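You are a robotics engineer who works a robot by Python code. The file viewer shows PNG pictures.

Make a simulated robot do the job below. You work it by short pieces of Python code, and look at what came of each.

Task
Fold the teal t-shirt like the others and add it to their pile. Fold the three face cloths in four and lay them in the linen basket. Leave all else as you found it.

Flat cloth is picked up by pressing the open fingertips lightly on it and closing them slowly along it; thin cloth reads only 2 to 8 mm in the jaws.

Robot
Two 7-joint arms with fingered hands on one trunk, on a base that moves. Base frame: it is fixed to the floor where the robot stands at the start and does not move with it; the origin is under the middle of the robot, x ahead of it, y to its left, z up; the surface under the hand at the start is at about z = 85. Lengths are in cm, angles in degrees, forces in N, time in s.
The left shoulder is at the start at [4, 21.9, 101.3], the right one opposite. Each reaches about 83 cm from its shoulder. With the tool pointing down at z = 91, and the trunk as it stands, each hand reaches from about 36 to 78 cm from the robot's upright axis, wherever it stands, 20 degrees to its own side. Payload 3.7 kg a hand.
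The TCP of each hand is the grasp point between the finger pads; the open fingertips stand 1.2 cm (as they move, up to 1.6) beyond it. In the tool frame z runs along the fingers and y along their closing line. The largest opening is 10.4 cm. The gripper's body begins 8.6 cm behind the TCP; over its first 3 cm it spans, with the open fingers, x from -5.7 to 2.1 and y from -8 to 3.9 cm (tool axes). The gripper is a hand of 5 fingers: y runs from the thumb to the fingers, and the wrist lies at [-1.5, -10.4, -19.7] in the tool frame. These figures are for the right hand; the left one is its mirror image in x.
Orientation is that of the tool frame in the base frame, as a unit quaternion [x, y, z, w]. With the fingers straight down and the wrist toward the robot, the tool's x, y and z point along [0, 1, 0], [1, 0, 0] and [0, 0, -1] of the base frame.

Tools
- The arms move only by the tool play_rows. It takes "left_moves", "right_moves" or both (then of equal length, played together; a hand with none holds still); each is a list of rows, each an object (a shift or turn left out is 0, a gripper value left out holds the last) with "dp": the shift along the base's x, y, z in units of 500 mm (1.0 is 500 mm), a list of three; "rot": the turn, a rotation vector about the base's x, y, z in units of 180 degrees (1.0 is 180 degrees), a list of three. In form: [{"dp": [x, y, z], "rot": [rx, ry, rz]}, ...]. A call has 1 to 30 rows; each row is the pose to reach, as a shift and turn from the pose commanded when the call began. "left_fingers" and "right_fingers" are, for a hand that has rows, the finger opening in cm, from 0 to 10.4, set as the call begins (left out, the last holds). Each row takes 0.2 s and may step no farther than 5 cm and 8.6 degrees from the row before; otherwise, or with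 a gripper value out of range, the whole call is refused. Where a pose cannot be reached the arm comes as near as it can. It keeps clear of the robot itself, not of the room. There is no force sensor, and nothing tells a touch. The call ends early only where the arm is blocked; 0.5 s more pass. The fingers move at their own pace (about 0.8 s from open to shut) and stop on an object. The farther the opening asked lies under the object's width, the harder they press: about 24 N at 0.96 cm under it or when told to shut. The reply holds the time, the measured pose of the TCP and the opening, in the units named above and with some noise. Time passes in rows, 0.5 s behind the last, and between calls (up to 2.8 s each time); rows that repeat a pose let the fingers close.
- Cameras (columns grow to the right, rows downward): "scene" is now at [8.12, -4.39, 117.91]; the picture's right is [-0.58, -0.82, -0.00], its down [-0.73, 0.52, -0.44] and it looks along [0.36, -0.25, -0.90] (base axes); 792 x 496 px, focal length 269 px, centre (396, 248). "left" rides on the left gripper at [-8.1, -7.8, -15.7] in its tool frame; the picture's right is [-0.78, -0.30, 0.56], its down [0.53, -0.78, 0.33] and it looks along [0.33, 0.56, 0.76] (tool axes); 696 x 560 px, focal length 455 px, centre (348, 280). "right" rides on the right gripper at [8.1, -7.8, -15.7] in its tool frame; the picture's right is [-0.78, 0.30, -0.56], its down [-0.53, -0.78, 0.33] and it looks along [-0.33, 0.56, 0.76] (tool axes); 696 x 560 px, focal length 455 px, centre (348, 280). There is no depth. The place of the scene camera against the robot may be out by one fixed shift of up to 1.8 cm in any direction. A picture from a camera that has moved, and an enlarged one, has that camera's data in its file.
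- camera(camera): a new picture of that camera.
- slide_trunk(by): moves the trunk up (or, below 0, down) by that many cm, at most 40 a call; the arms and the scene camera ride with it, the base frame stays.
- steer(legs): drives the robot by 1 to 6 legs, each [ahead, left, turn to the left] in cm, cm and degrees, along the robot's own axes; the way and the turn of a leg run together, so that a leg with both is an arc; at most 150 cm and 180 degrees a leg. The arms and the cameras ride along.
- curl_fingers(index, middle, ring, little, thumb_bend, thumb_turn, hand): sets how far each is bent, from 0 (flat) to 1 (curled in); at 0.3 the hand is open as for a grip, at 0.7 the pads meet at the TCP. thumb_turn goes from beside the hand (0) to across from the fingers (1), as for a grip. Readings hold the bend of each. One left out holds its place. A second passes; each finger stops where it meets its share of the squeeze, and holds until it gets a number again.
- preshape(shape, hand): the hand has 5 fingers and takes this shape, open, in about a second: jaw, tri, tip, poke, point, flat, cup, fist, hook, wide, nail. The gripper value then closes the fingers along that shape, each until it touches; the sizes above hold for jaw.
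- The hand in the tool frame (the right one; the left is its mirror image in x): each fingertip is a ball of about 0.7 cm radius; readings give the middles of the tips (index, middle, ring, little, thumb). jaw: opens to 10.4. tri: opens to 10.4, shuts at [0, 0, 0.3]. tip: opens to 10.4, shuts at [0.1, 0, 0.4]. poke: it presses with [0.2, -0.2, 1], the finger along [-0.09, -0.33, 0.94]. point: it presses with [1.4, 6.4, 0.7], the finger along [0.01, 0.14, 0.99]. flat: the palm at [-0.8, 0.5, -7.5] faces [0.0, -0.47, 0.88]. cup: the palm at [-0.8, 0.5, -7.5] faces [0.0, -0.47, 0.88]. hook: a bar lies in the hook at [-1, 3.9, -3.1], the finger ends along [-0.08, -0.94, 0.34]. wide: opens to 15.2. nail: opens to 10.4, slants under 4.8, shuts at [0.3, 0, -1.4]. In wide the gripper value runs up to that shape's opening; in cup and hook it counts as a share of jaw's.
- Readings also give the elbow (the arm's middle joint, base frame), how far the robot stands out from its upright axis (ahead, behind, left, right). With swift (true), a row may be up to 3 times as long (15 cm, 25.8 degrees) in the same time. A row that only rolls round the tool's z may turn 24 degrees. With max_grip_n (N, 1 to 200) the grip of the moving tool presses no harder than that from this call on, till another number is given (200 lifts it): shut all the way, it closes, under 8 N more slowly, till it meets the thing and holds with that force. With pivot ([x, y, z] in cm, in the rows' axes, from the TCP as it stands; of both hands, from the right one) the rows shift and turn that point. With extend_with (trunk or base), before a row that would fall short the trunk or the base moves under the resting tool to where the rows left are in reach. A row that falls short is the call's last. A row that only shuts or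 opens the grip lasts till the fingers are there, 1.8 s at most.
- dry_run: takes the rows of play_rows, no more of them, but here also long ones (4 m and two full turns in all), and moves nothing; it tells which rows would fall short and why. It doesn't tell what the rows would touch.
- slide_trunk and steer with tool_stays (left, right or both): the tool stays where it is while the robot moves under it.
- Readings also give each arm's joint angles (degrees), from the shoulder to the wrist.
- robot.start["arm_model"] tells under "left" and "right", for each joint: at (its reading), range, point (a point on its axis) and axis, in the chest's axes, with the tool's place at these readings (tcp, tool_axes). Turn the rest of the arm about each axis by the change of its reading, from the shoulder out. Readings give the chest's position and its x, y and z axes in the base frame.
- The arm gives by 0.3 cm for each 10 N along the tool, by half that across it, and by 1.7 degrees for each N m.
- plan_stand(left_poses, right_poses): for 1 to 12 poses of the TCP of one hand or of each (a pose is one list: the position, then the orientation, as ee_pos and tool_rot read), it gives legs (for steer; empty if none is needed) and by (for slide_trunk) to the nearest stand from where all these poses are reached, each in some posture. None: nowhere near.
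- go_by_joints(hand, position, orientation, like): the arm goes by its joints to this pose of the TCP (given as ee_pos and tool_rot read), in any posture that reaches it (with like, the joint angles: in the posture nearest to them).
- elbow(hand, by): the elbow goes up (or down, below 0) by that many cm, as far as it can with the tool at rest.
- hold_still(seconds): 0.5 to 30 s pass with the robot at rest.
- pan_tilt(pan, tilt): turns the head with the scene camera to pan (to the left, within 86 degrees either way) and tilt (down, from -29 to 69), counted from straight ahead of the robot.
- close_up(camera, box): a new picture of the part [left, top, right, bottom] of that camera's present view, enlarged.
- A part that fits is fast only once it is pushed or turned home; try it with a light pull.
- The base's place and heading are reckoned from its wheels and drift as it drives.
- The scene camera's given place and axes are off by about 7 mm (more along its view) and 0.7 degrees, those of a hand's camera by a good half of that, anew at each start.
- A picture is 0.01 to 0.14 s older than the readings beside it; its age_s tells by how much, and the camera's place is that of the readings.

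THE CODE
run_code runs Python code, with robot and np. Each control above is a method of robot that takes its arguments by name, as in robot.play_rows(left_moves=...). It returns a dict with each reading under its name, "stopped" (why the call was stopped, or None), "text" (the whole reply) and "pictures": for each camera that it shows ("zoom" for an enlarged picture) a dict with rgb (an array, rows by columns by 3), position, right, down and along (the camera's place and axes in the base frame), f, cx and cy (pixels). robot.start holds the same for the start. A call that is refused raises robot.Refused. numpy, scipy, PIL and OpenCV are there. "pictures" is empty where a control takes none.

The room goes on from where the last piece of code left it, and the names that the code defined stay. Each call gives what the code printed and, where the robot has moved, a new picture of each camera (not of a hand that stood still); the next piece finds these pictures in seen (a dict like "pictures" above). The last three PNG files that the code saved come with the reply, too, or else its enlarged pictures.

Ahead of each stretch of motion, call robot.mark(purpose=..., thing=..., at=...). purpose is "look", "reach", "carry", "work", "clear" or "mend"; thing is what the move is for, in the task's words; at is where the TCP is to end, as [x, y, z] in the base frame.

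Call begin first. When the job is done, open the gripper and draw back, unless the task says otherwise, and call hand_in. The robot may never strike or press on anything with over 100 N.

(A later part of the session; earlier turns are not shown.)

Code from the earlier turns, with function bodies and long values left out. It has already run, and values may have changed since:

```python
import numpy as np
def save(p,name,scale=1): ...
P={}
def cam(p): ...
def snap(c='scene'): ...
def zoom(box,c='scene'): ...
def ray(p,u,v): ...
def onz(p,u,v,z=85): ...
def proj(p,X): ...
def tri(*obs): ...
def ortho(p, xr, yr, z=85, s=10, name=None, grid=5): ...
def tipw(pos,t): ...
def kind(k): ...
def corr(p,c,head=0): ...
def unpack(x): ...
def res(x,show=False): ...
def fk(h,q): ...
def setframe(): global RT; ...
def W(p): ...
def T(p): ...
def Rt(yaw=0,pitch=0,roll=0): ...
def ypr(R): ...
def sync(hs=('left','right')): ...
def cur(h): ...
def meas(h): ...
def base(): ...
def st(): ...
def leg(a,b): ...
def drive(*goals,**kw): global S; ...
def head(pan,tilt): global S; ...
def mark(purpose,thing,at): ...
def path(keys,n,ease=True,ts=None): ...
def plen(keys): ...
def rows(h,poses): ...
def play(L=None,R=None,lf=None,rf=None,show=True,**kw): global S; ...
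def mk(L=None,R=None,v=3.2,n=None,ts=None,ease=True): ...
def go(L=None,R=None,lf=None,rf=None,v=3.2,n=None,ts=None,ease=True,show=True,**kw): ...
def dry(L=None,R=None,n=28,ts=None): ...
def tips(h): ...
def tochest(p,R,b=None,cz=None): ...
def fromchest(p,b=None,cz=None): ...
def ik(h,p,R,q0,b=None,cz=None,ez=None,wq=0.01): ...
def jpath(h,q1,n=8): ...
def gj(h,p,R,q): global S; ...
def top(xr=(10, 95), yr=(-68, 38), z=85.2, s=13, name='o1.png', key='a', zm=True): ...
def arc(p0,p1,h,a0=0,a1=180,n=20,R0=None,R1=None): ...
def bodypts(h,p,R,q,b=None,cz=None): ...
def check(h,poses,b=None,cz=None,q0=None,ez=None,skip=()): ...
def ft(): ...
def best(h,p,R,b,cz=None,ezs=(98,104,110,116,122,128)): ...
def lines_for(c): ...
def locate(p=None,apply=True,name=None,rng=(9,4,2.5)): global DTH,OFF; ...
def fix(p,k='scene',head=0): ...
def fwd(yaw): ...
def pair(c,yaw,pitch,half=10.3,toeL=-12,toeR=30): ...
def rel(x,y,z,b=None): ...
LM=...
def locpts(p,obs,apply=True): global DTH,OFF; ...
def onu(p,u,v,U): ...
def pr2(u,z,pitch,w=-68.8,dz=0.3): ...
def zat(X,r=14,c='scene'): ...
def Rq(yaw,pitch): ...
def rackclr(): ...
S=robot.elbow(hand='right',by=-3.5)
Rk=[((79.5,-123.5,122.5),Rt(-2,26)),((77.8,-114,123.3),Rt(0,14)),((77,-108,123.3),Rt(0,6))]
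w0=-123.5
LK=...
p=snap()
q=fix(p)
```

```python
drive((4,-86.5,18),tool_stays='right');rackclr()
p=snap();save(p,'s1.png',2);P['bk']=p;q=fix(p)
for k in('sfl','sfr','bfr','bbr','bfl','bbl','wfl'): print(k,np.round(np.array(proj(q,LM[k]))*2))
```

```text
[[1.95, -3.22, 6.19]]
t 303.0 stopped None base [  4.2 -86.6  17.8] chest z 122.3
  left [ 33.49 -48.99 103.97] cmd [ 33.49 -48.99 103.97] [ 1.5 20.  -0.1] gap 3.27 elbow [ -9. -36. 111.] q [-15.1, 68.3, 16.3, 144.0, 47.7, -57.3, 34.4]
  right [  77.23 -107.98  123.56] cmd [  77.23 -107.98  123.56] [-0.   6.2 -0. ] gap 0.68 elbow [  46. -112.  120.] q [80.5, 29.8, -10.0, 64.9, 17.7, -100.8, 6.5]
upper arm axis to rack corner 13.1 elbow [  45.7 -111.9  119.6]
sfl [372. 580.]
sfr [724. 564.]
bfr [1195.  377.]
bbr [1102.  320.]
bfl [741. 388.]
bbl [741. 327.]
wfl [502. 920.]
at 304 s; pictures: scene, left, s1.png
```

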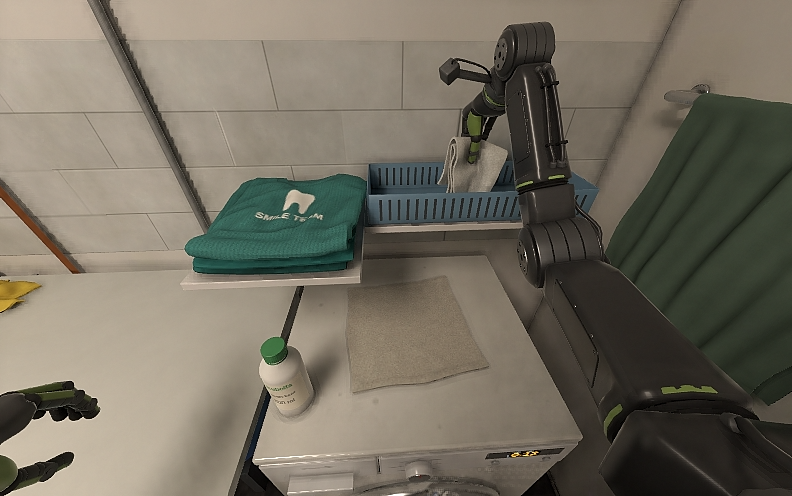

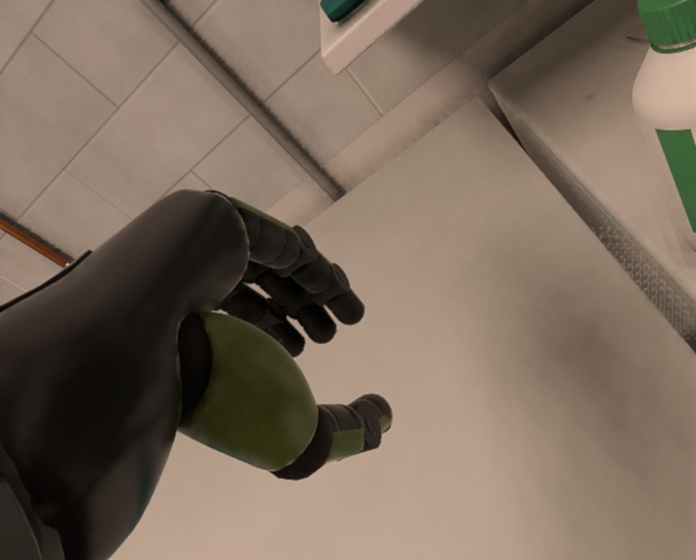

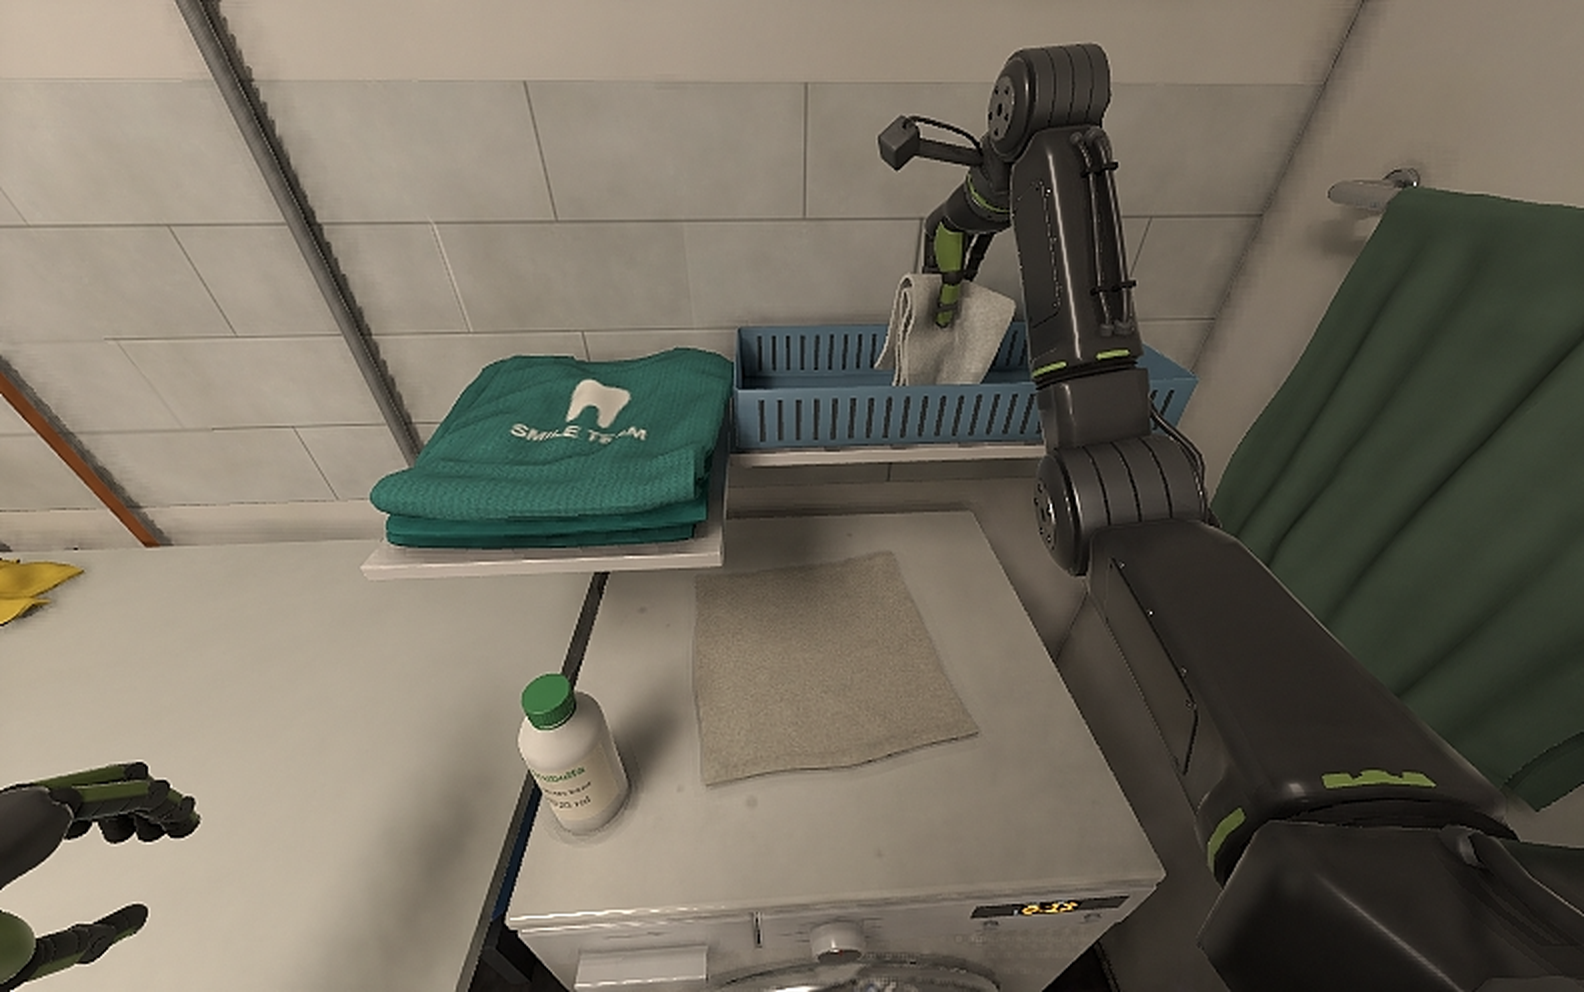

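```python
R5=Rt(-2,5)
mark('carry','white face cloth',(83,-123.5,113.3))
Rk=[((76,-119,122.8),R5),((75.3,-123,121.6),R5),((76.5,-123.5,120.3),R5),((79.5,-123.5,119.1),R5),((82,-123.5,116.6),R5)]
dry(R=Rk+[(83.2,-123.5,113.3)])
go(R=Rk,n=18,ts=[0,.25,.42,.56,.76,1]);rackclr()
p,qs=zat(meas('right')[0]+[0,0,-1],r=14);save(p,'z1.png')
```

```text
every row is in reach
right fingertips at the last pose, as now bent (base frame): [[100.9, -106.9, 112.9], [101.3, -108.6, 112.9], [104.3, -109.8, 113.6], [104.5, -111.2, 114.8], [99.0, -108.0, 112.8]]
t 308.2 stopped None base [  4.2 -86.6  17.8] chest z 122.33
  left [ 33.49 -48.96 103.96] cmd [ 33.49 -48.99 103.97] [ 1.5 20.  -0.1] gap 3.27 elbow [ -9. -36. 111.] q [-15.0, 68.3, 16.2, 143.9, 47.7, -57.3, 34.4]
  right [  81.77 -123.49  116.59] cmd [  82.  -123.5  116.6] [-1.9  5.  -0. ] gap 0.68 elbow [  44. -117.  122.] q [85.3, 39.3, -6.4, 34.9, 20.0, -79.5, -11.5]
upper arm axis to rack corner 11.5 elbow [  44.5 -117.5  122. ]
at 308 s; pictures: scene, right, z1.png
```

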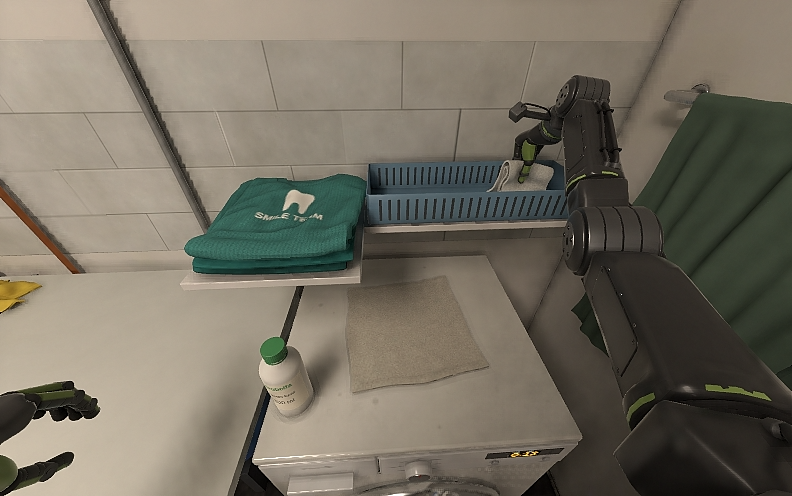

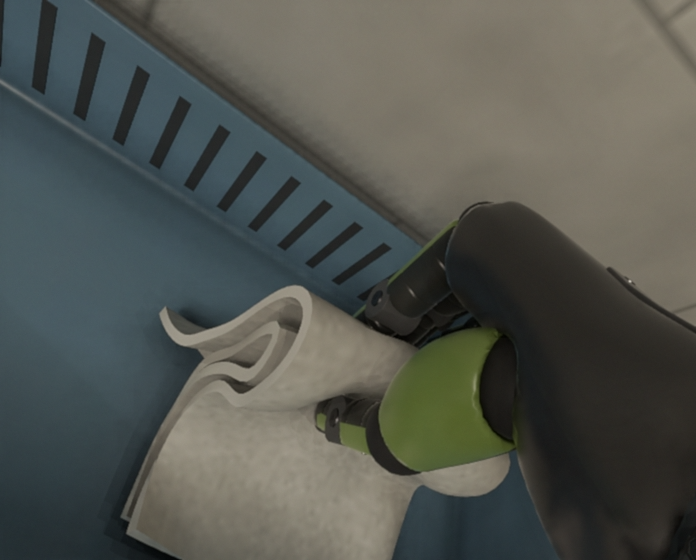

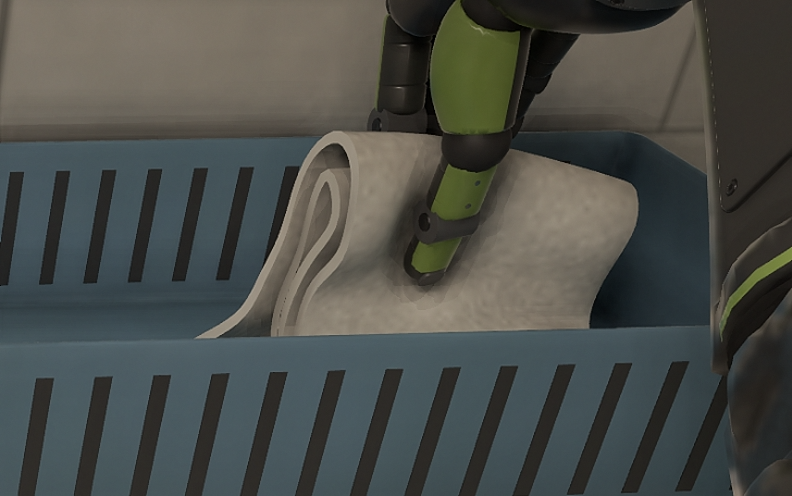

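```python
qr=fix(seen['right'],'right')
print('c1',tri((qr,163,310),(qs,190,341)),[onz(qr,163,310,z) for z in(110.6,111.5,112.5,113.5)])
print('bend',tri((qr,195,342),(qs,240,318)))
print('c4',onz(qr,127,530,111.3),onz(qr,122,517,110.8))
p=zoom([100,250,360,460],'right');save(p,'z1.png',1.3)
```

```text
c1 (array([  83.1, -116.3,  111.4]), [0.12, 0.12]) [array([  83.6, -116.3,  110.6]), array([  83.1, -116.2,  111.5]), array([  82.6, -116.1,  112.5]), array([  82.2, -116.1,  113.5])]
bend (array([  81.9, -117.8,  112.8]), [0.06, 0.06])
c4 [  74.8 -119.   111.3] [  75.2 -118.7  110.8]
at 308 s; pictures: z1.png
```

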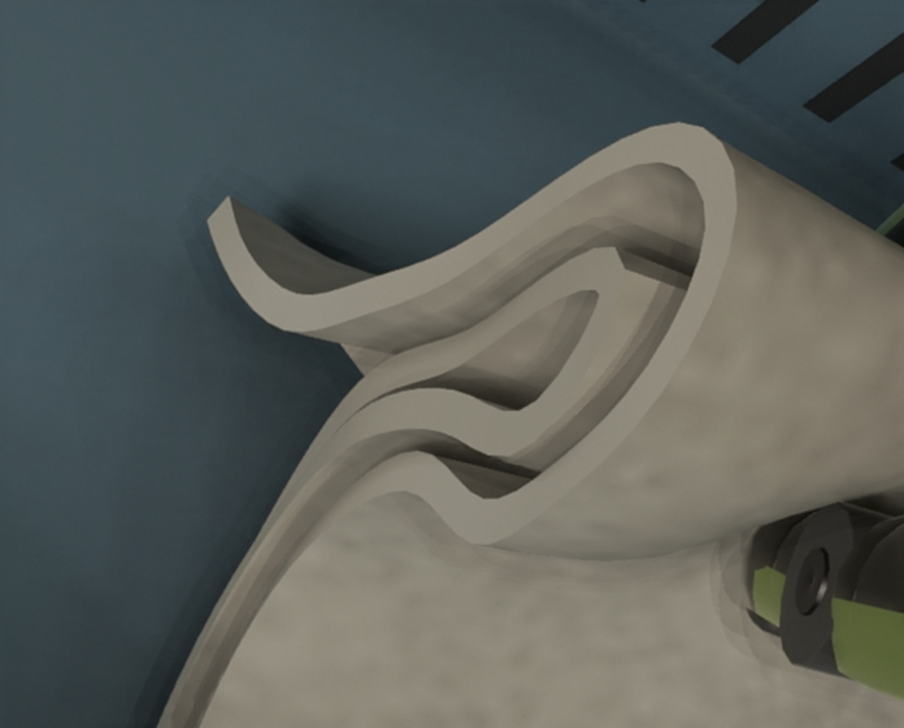

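```python
Rk=[((82,-123,120),Rt(-2,9)),((84,-122.5,122.3),Rt(-2,15)),((85.7,-122.5,121.5),Rt(-2,17))]
L2=[((84.5,-122.7,120.0),Rt(-2,13)),((80.5,-123,119.3),Rt(-2,5)),((78,-123,117.5),Rt(-2,5))]
dry(R=Rk+L2);check('right',Rk+L2)
```

```text
every row is in reach
right fingertips at the last pose, as now bent (base frame): [[95.7, -107.2, 117.1], [96.1, -109.0, 117.1], [99.1, -110.1, 117.8], [99.3, -111.6, 119.0], [93.8, -108.4, 117.0]]
right [  82 -123  120] [-2.  9.  0.] q [85, 39, -6, 40, 20, -80, -10] err 0.0 lim 35 el [44, -117, 122] (np.float64(5.5), 'fing', 'wall')
right [  84.  -122.5  122.3] [-2. 15. -0.] q [87, 38, -6, 38, 20, -74, -10] err 0.0 lim 36 el [45, -117, 123] (np.float64(4.1), 'fing', 'wall')
right [  85.7 -122.5  121.5] [-2. 17.  0.] q [89, 37, -6, 32, 19, -68, -12] err 0.0 lim 30 el [45, -116, 124] (np.float64(2.6), 'fing', 'wall')
right [  84.5 -122.7  120. ] [-2. 13. -0.] q [88, 38, -6, 33, 19, -72, -11] err 0.0 lim 31 el [45, -117, 123] (np.float64(3.4), 'fing', 'wall')
right [  80.5 -123.   119.3] [-2.  5.  0.] q [85, 39, -6, 40, 20, -85, -10] err 0.0 lim 30 el [44, -118, 122] (np.float64(6.4), 'upper', 'rack')
right [  78.  -123.   117.5] [-2.  5.  0.] q [74, 42, -2, 55, 23, -91, -7] err 0.0 lim 24 el [43, -119, 118] (np.float64(5.9), 'upper', 'rack')
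at 308 s; pictures: scene
```

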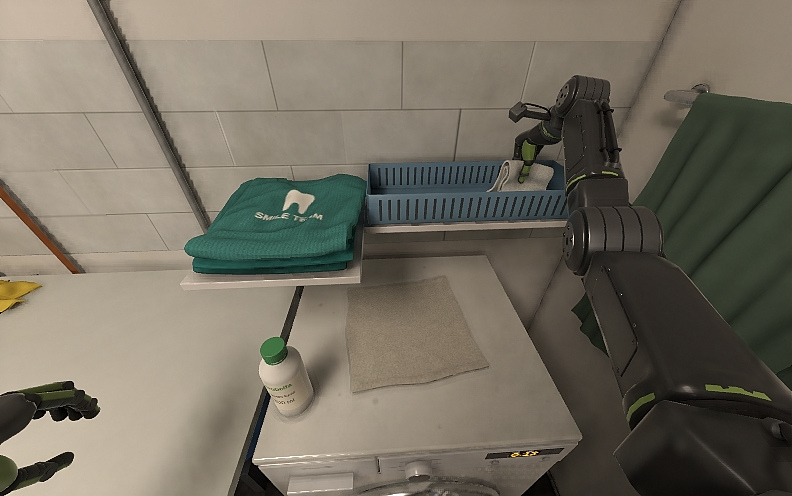

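```python
mark('mend','white face cloth',(78,-123,113.3))
go(R=Rk[:2]+[((85.5,-122.5,122.2),Rt(-2,16))],n=8)
p,qs=zat(meas('right')[0]+[0,0,-1],r=14);save(p,'z1.png')
```

```text
t 310.4 stopped None base [  4.2 -86.6  17.8] chest z 122.33
  left [ 33.48 -48.96 103.96] cmd [ 33.49 -48.99 103.97] [ 1.5 20.  -0.1] gap 3.27 elbow [ -9. -36. 111.] q [-15.0, 68.3, 16.2, 144.0, 47.7, -57.3, 34.4]
  right [  85.47 -122.38  122.16] cmd [  85.5 -122.5  122.2] [-1.8 16.1 -0.3] gap 0.68 elbow [  45. -116.  125.] q [91.2, 37.0, -6.8, 30.6, 18.7, -69.3, -12.5]
at 311 s; pictures: scene, right, z1.png
```

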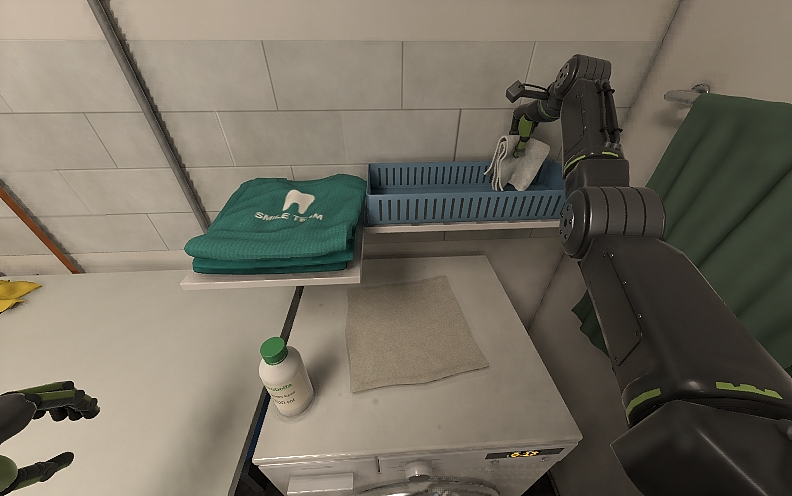

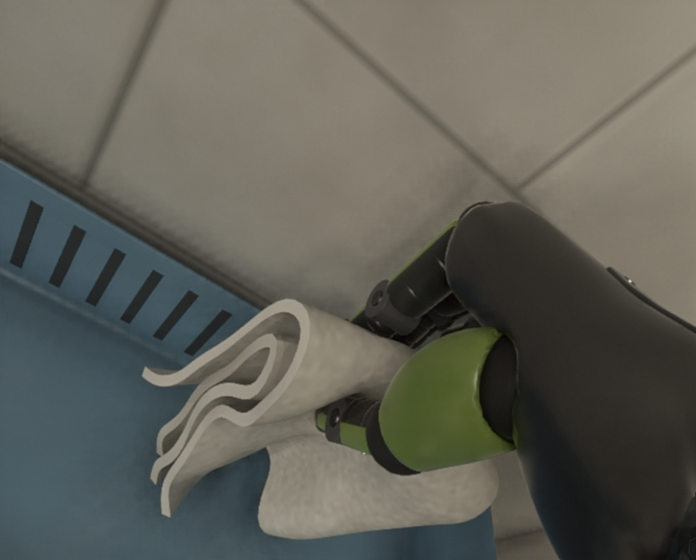

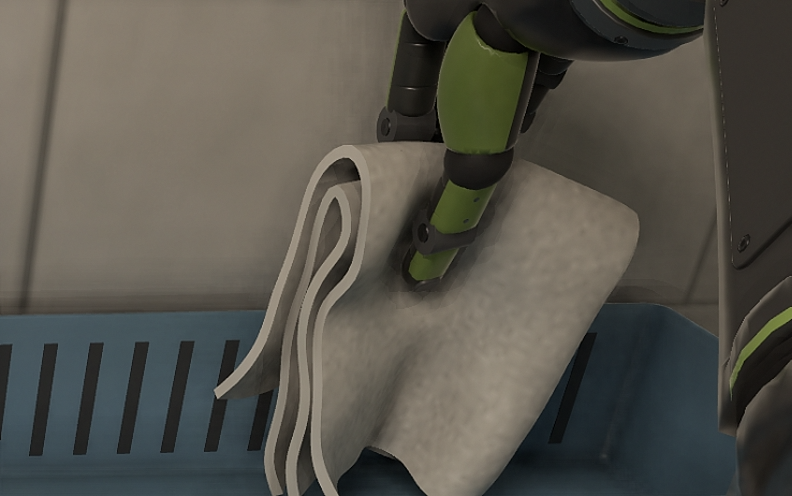

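```python
R5=Rt(-2,5)
mark('mend','white face cloth',(85,-124.3,113.5))
Rk=[((79,-120.3,122.4),Rt(-2,7)),((75.5,-119.5,121.6),R5),((76.4,-119.5,120.3),R5),((78.8,-119.7,119.0),R5),((80.8,-120,116.5),R5),((83.2,-122.3,115.2),R5)]
dry(R=Rk+[((85,-124.3,113.5),R5)])
go(R=Rk,n=22,ts=[0,.2,.34,.46,.62,.8,1])
p=zoom([90,240,370,470],'right');save(p,'z1.png',1.3)
```

```text
right hand would fall short: row 27, 28 (row 27: joint 4 at its end (1 is at the shoulder); short by 0.7 cm and 0.0 degrees; no clear posture reaches the last pose from here; it does with the base 10.0 cm ahead and 0.0 to the left; it does with the tool turned by [4.0, -30.0, 0.0] degrees about the base axes; with extend_with the robot looks for a place from which the rows are in reach)
right fingertips at the last pose, as now bent (base frame): [[102.8, -107.4, 113.1], [103.3, -109.1, 113.1], [106.2, -110.3, 113.8], [106.4, -111.7, 115.0], [101.0, -108.6, 113.0]]
t 316.6 stopped None base [  4.2 -86.6  17.8] chest z 122.33
  left [ 33.49 -48.96 103.96] cmd [ 33.49 -48.99 103.97] [ 1.5 20.  -0.1] gap 3.27 elbow [ -9. -36. 111.] q [-15.0, 68.3, 16.2, 143.9, 47.7, -57.3, 34.4]
  right [  82.96 -122.2   115.17] cmd [  83.2 -122.3  115.2] [-2.1  5.1 -0.1] gap 0.68 elbow [  45. -116.  122.] q [85.5, 37.5, -6.4, 31.7, 18.8, -76.4, -11.1]
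at 317 s; pictures: scene, right, z1.png
```

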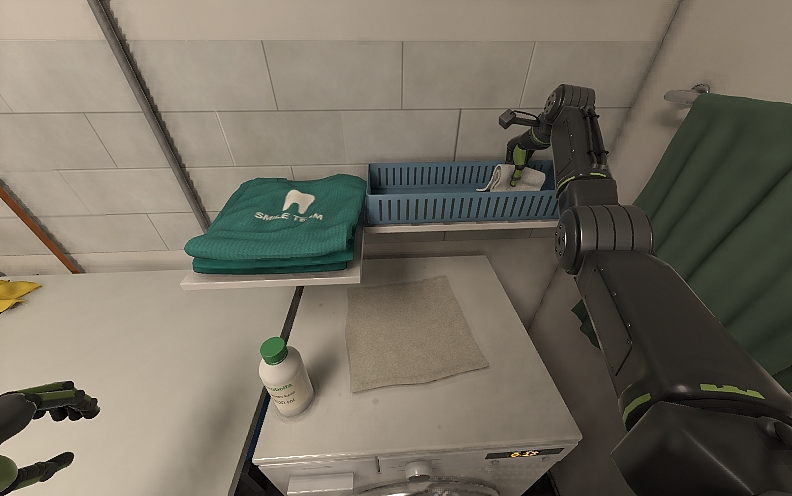

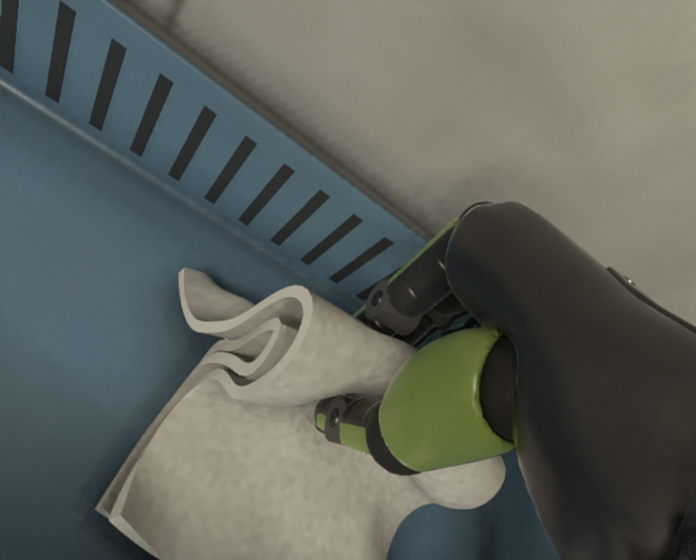

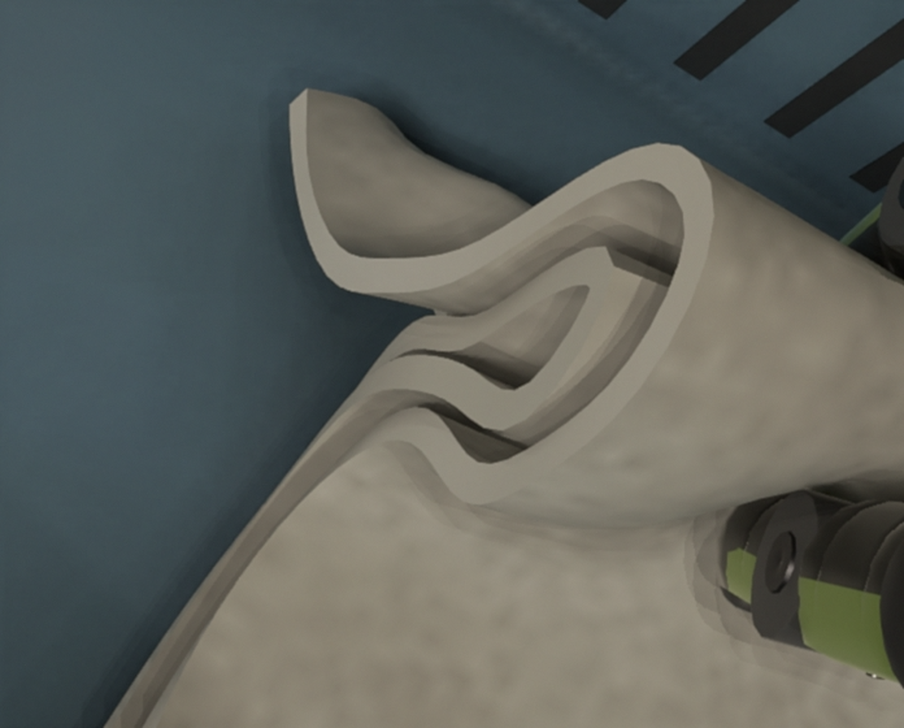

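```python
Rk=[((80,-120,122),Rt(-2,10)),((77,-113,129),Rt(2,22)),((66,-102,128.5),Rt(8,30)),((56,-96,119),Rt(14,22))]
dry(R=Rk);check('right',Rk)
```

```text
every row is in reach
right fingertips at the last pose, as now bent (base frame): [[69.4, -84.1, 118.8], [70.4, -85.7, 118.7], [73.3, -86.0, 120.3], [73.5, -87.6, 121.4], [68.1, -85.7, 118.0]]
right [  80 -120  122] [-2. 10. -0.] q [80, 38, -4, 53, 20, -88, -5] err 0.0 lim 27 el [44, -117, 120] (np.float64(6.6), 'upper', 'rack')
right [  77 -113  129] [ 2. 22.  0.] q [76, 35, -3, 76, 21, -93, 1] err 0.0 lim 22 el [45, -116, 118] (np.float64(7.1), 'upper', 'rack')
right [  66.  -102.   128.5] [ 8. 30. -0.] q [64, 29, -2, 112, 21, -108, 14] err 0.0 lim 7 el [44, -113, 112] (np.float64(7.8), 'upper', 'rack')
right [ 56 -96 119] [14. 22.  0.] q [53, 36, -12, 134, 33, -115, 36] err 0.0 lim 0 el [41, -117, 108] (np.float64(6.4), 'upper', 'rack')
at 317 s; pictures: scene
```

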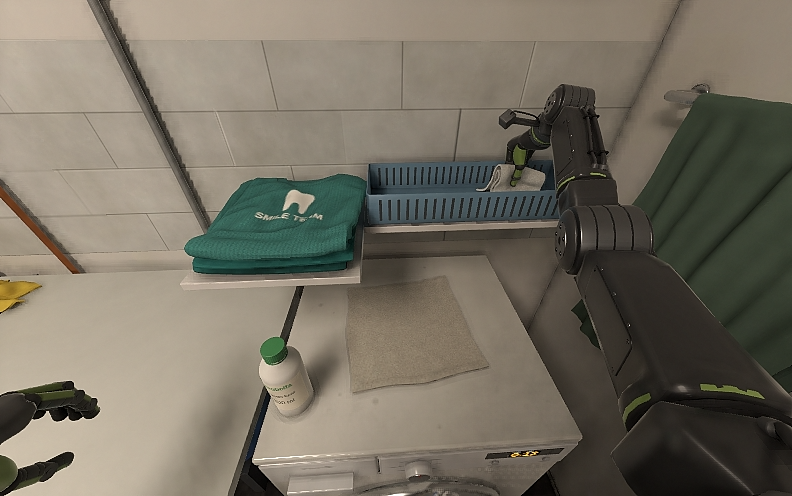

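```python
q=fix(snap());print(onz(q,352,391,85.2),onz(q,420,383,85.2),onz(q,489,366,85.2),onz(q,446,276,85.2),onz(q,581,438,85),onz(q,254,459,85))
```

```text
[ 45.7 -80.8  85.2] [ 46.4 -95.1  85.2] [  49.1 -111.    85.2] [  79.2 -107.9   85.2] [  34.5 -123.1   85. ] [ 35.4 -64.5  85. ]
at 317 s; pictures: none, as the robot has not moved
```

```python
mark('mend','white face cloth',(31,-40,87.8))
go(R=Rk[:3],n=13);rackclr()
drive((-13,-72,9),(-25,-25,0))
head(-10,54)
locate(name='o1.png')
```

```text
t 320.5 stopped None base [  4.2 -86.6  17.8] chest z 122.22
  left [ 33.41 -48.98 104.  ] cmd [ 33.49 -48.99 103.97] [ 1.5 20.  -0.2] gap 3.27 elbow [ -9. -36. 111.] q [-14.9, 68.4, 16.1, 143.9, 47.8, -57.3, 34.5]
  right [  65.69 -102.12  128.74] cmd [  66.  -102.   128.5] [ 8.2 29.8 -0.2] gap 0.68 elbow [  44. -113.  112.] q [64.8, 30.5, -2.6, 112.2, 22.3, -107.9, 14.8]
upper arm axis to rack corner 12.6 elbow [  43.8 -113.3  112.5]
[[-13.37, 18.19, -8.81], [-8.28, 47.85, -9.0]]
t 325.7 stopped None base [-24.8 -25.6   0.6] chest z 122.18
  left [ 14.19   1.46 103.98] cmd [ 14.19   1.46 103.98] [-16.   20.   -0.1] gap 3.27 elbow [-23.  26. 111.] q [-14.9, 68.4, 16.1, 143.9, 47.8, -57.3, 34.5]
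  right [ 28.98 -58.73 128.77] cmd [ 28.98 -58.73 128.77] [-9.3 30.1 -0.3] gap 0.69 elbow [  5. -63. 112.] q [64.6, 30.5, -2.6, 112.5, 22.2, -107.8, 14.8]
shift [ 0.48 -0.99 -0.66] inliers [(0, 84, -0.49), (1, 67, -0.32), (2, 36, 0.45), (3, 88, 0.05), (4, 22, -0.22), (5, 36, 0.22)]
base now [-25.3 -25.4   1.3]
at 327 s; pictures: scene, right, left, o1.png
```

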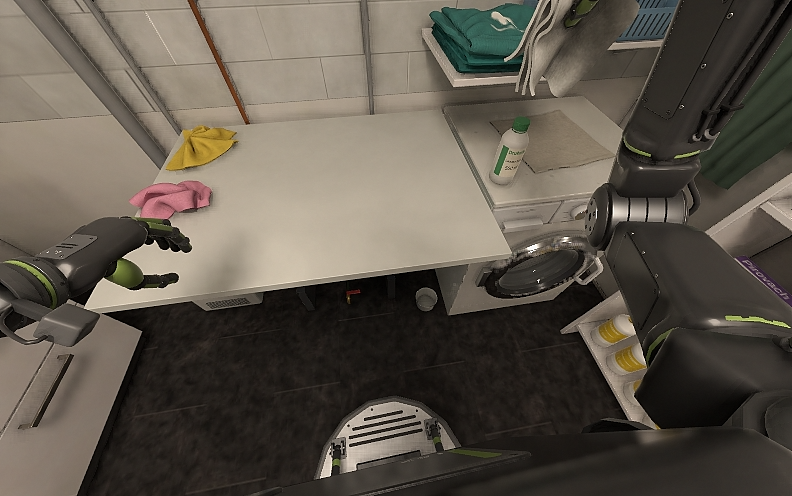

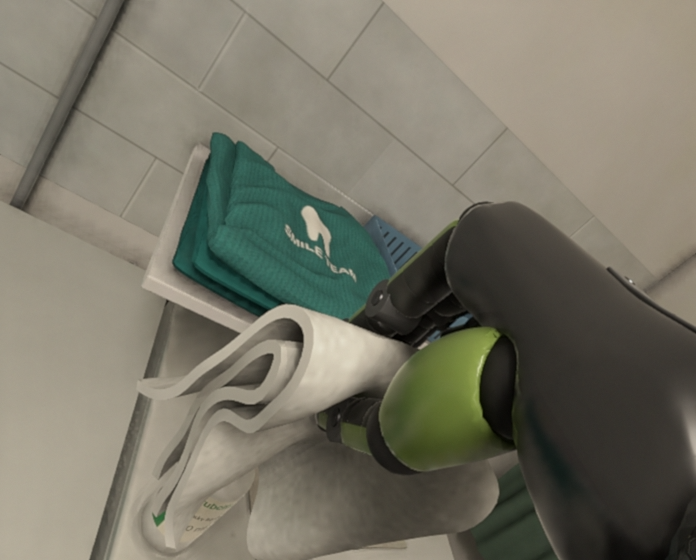

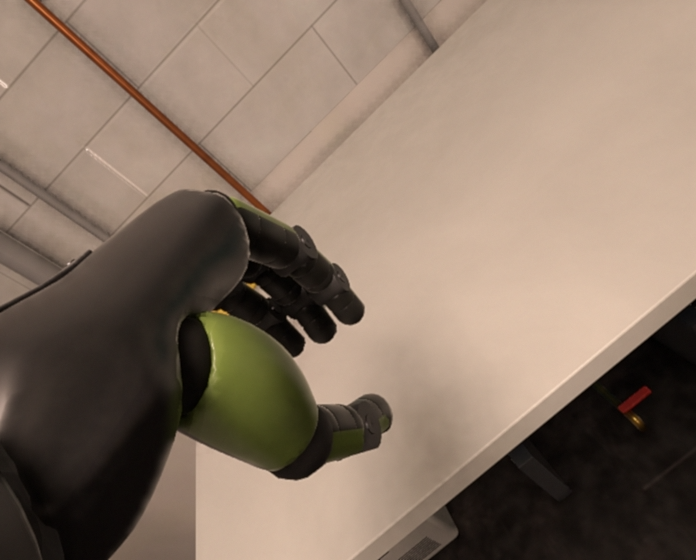

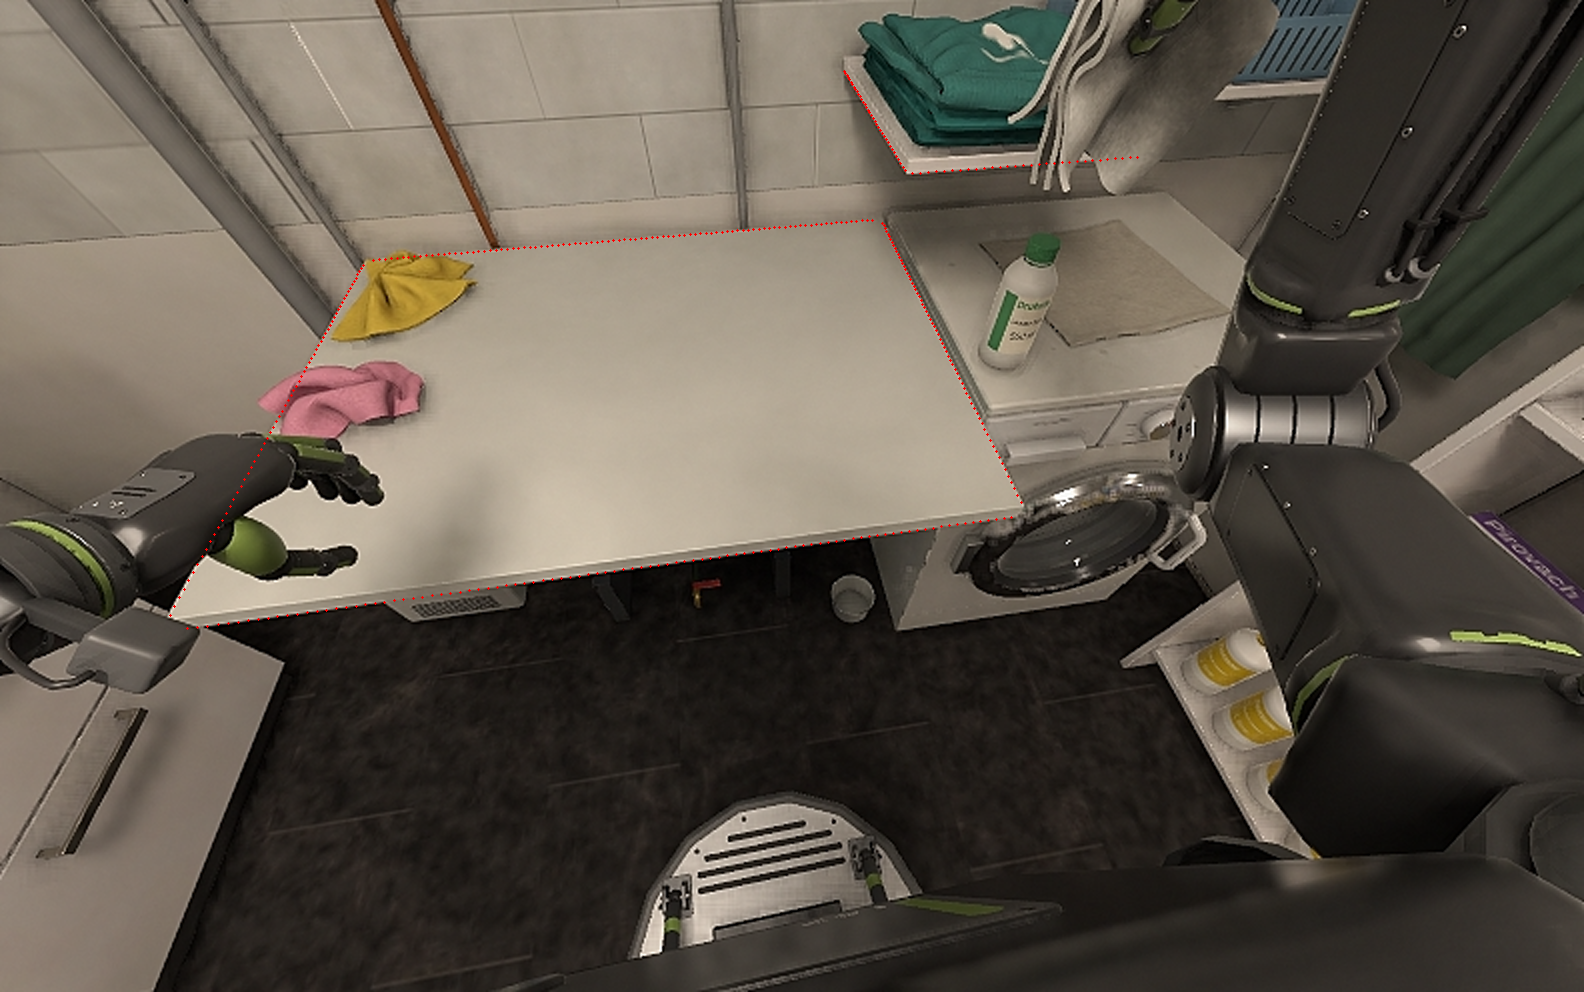

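```python
Rk=[((21,-46,112),Rt(-3,22)),((14.5,-37,97),Rt(0,8)),((14,-36,90.5),Rt(0,3))]
L2=[((17,-36,88.6),Rt(0,0)),((24,-36,88.2),Rt(0,-10)),((30.5,-36,88.0),Rt(0,-20))]
dry(R=Rk);dry(R=Rk+L2);check('right',Rk+L2)
```

```text
every row is in reach
right fingertips at the last pose, as now bent (base frame): [[19.1, -32.5, 90.0], [19.6, -34.3, 89.8], [22.6, -35.4, 90.5], [22.8, -36.8, 91.7], [17.3, -33.8, 89.9]]
every row is in reach
right fingertips at the last pose, as now bent (base frame): [[35.3, -30.1, 87.3], [35.7, -31.8, 87.1], [38.7, -32.9, 86.7], [39.4, -34.3, 87.8], [33.6, -31.3, 88.0]]
right [ 21 -46 112] [-3. 22.  0.] q [37, 23, -12, 139, 14, -113, 28] err 0.0 lim 2 el [-1, -59, 100] (np.float64(18.8), 'elbow', 'table')
right [ 14.5 -37.   97. ] [0. 8. 0.] q [19, 18, -33, 140, -1, -108, 38] err 0.0 lim 4 el [-9, -56, 94] (np.float64(20.3), 'palm', 'table')
right [ 14.  -36.   90.5] [0. 3. 0.] q [12, 19, -35, 133, -2, -100, 40] err 0.0 lim 11 el [-13, -56, 93] (np.float64(13.9), 'palm', 'table')
right [ 17.  -36.   88.6] [ 0. -0.  0.] q [15, 18, -33, 124, 2, -97, 39] err 0.0 lim 18 el [-11, -56, 93] (np.float64(11.5), 'palm', 'table')
right [ 24.  -36.   88.2] [  0. -10.   0.] q [29, 12, -29, 103, 12, -99, 32] err 0.0 lim 16 el [-4, -53, 96] (np.float64(10.8), 'palm', 'table')
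right [ 30.5 -36.   88. ] [  0. -20.   0.] q [44, 7, -27, 75, 17, -97, 25] err 0.0 lim 18 el [2, -50, 101] (np.float64(10.0), 'palm', 'table')
at 327 s; pictures: scene
```

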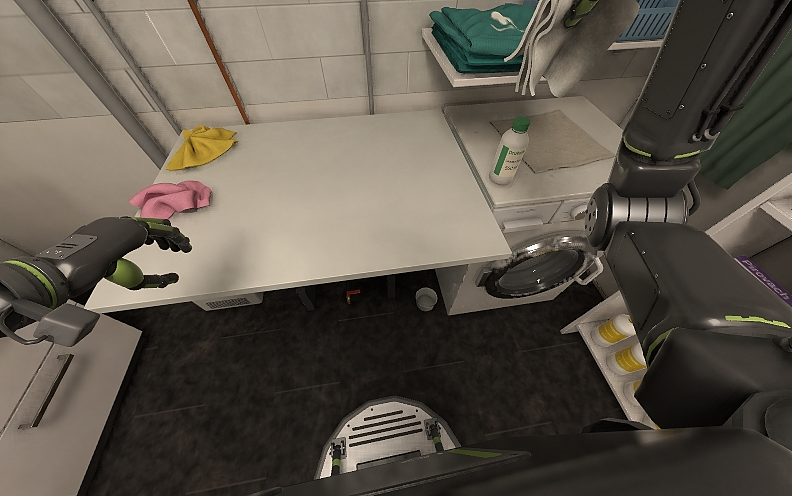

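```python
go(R=Rk,n=17,show=False)
go(R=L2,n=13)
ft()
p,qs=zat((27,-37,87),r=14);save(p,'z1.png')
p,q_=zat((27,-37,87),r=14,c='left');save(p,'z2.png')
```

```text
t 334.5 stopped None base [-25.3 -25.4   1.3] chest z 122.17
  left [ 13.44   1.87 103.86] cmd [ 13.34   2.04 103.98] [-15.3  20.   -0.1] gap 3.27 elbow [-24.  26. 111.] q [-14.9, 68.4, 16.1, 144.0, 47.7, -57.3, 34.5]
  right [ 30.48 -35.99  87.99] cmd [ 30.5 -36.   88. ] [ -0.  -19.9   0.2] gap 0.68 elbow [  3. -52. 102.] q [47.4, 12.2, -36.3, 74.9, 26.3, -94.1, 31.7]
   left 3.27 [[-0.55, 2.29, 0.43], [1.05, 2.3, 0.32], [-0.01, -2.45, 0.29]] [[15.51, 0.73, 104.24], [15.91, 2.28, 104.34], [11.31, 2.44, 102.75]]
   right 0.68 [[0.67, 0.26, 0.41], [-1.25, 0.47, 0.53], [-0.32, -1.74, 0.41]] [[30.59, -35.32, 87.52], [30.74, -37.24, 87.33], [28.7, -36.31, 88.2]]
at 336 s; pictures: scene, right, z1.png, z2.png
```

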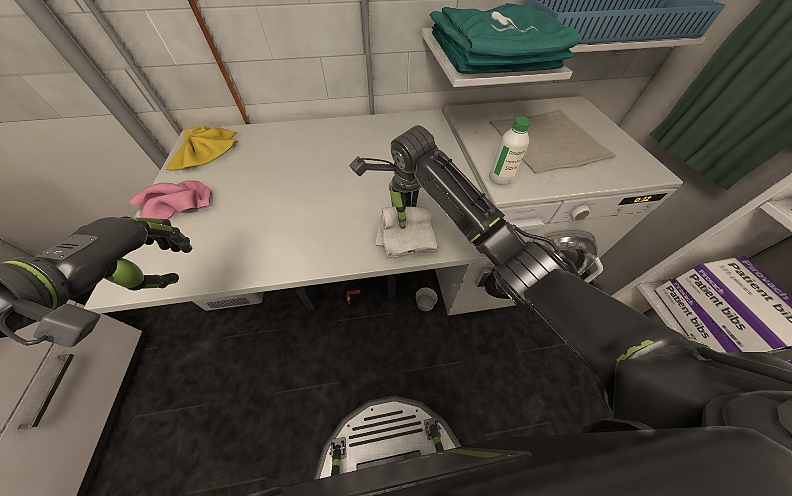

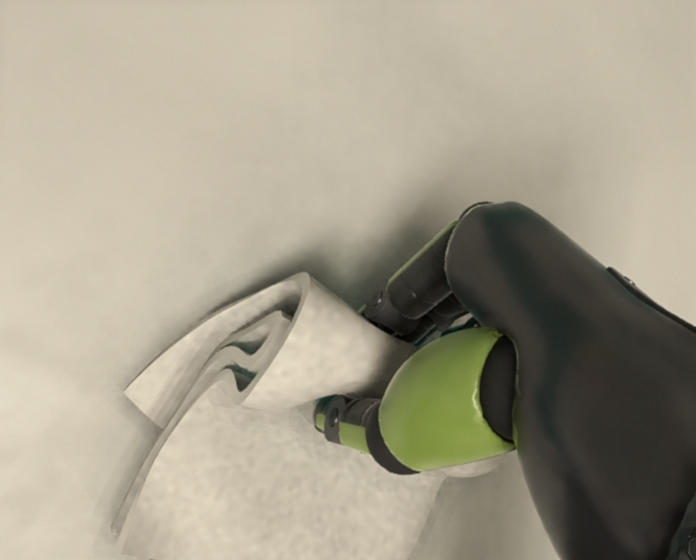

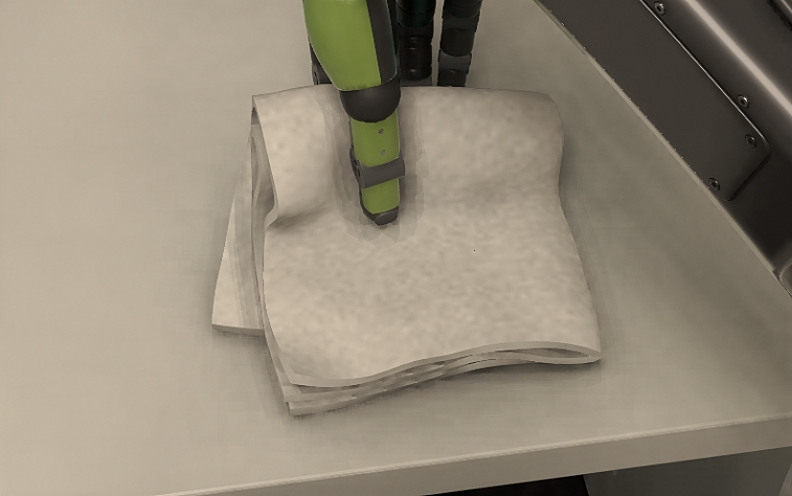

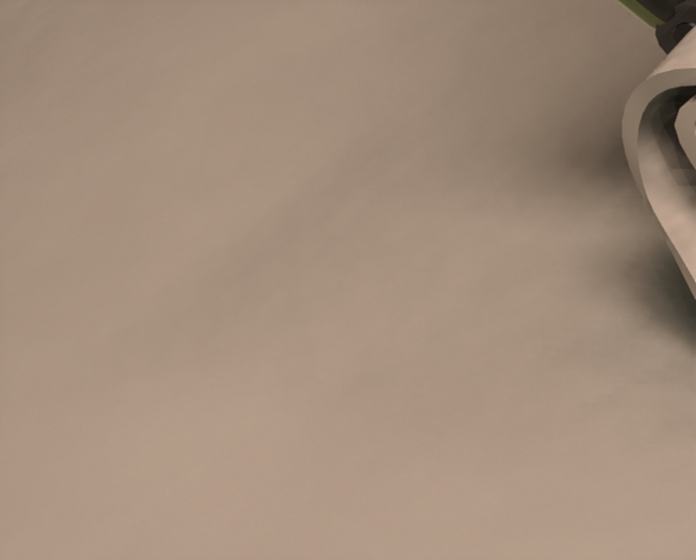

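```python
go(R=[((32.5,-36,88.8),Rt(0,-16)),((35,-36,91),Rt(0,-10)),((35.5,-36.5,95),Rt(0,-5))],rf=4.0,n=9)
q=top((17,43),(-52,-22),86.2,30)
p,qs=zat((28,-37,86),r=13);save(p,'z1.png')
```

```text
t 338.8 stopped None base [-25.3 -25.4   1.3] chest z 122.17
  left [ 13.45   1.89 103.87] cmd [ 13.34   2.04 103.98] [-15.3  20.   -0.1] gap 3.27 elbow [-24.  26. 111.] q [-14.9, 68.4, 16.1, 144.0, 47.7, -57.3, 34.5]
  right [ 35.57 -36.69  94.99] cmd [ 35.5 -36.5  95. ] [ 0.1 -5.  -0.3] gap 3.92 elbow [  4. -53. 104.] q [51.3, 13.9, -35.4, 80.4, 21.4, -89.4, 31.8]
at 339 s; pictures: scene, right, o1.png, z1.png
```

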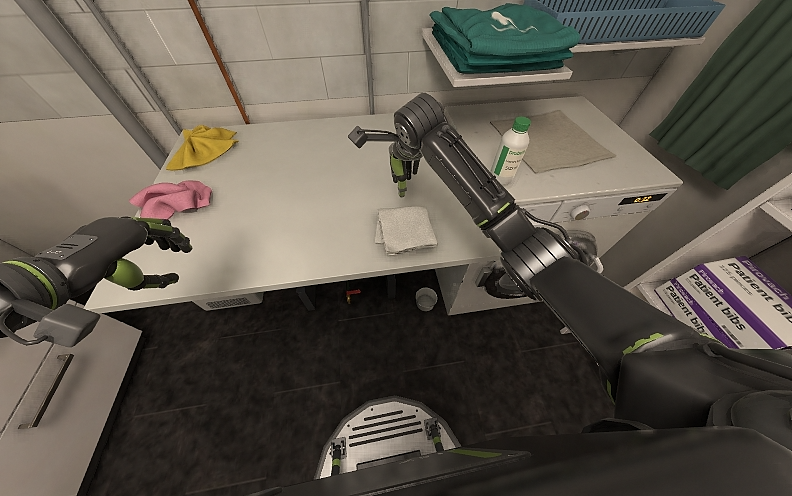

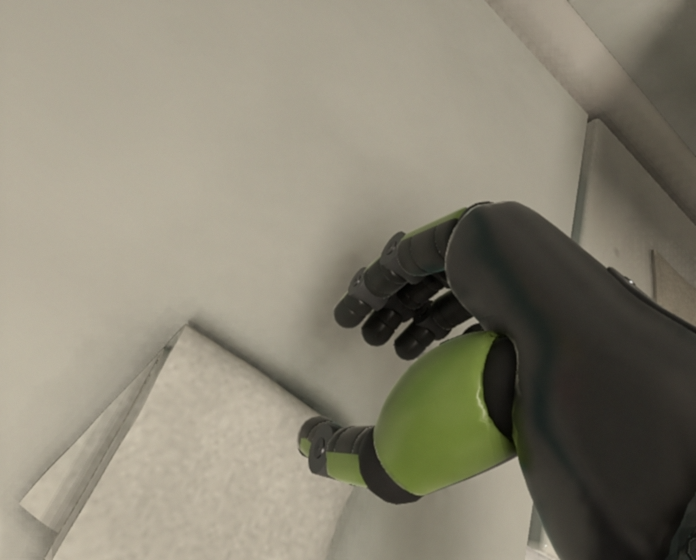

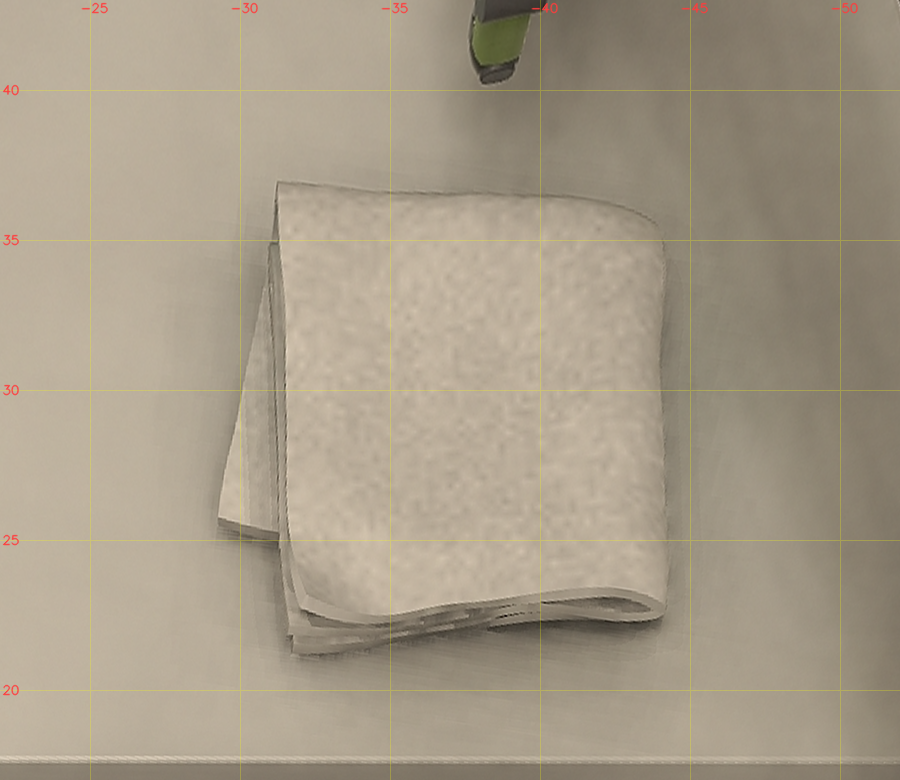

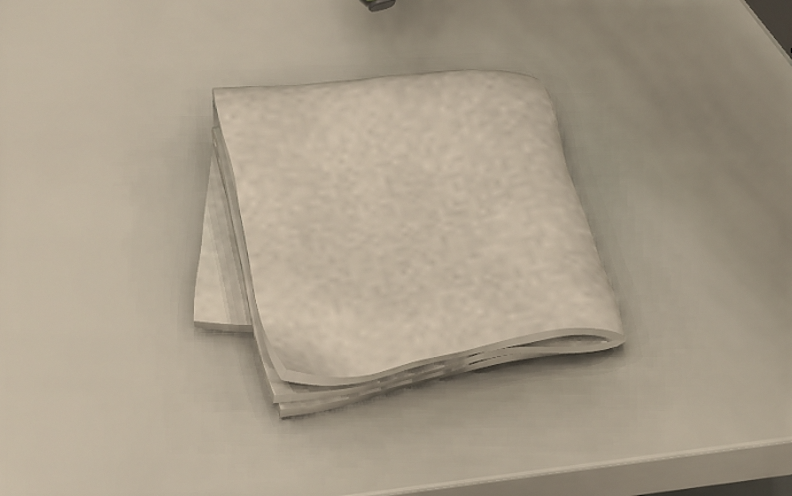

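```python
qr=fix(seen['right'],'right')
print('c1',tri((qs,194,322),(qr,20,503)),onz(qr,20,503,85.4),onz(qs,194,322,85.4))
print('c2',onz(qs,280,414,85.2),'c3',onz(qs,276,402,85.9),'c4',onz(qs,280,373,86.8),'edge',onz(qs,252,328,85.6),onz(qr,57,533,85.6))
mark('mend','white face cloth',(25,-31.5,87))
S=robot.preshape(shape='tip',hand='right');print(S['right_fingertips'],S['right_finger_gap'],S['right_bend'])
```

```text
c1 (array([ 26.6, -29.3,  85.1]), [0.01, 0.01]) [ 26.6 -29.3  85.4] [ 26.3 -29.3  85.4]
c2 [ 22.  -31.8  85.2] c3 [ 22.1 -31.7  85.9] c4 [ 22.6 -31.9  86.8] edge [ 25.6 -31.3  85.6] [ 26.1 -31.2  85.6]
[[-0.03, 5.75, 0.35], [-0.94, -0.45, -4.32], [-2.47, -0.87, -5.0], [-3.62, -0.99, -5.77], [0.01, -5.98, 0.22]] 10.38 [0.31, 0.91, 0.92, 0.93, 0.3, 0.97]
at 340 s; pictures: scene, right
```

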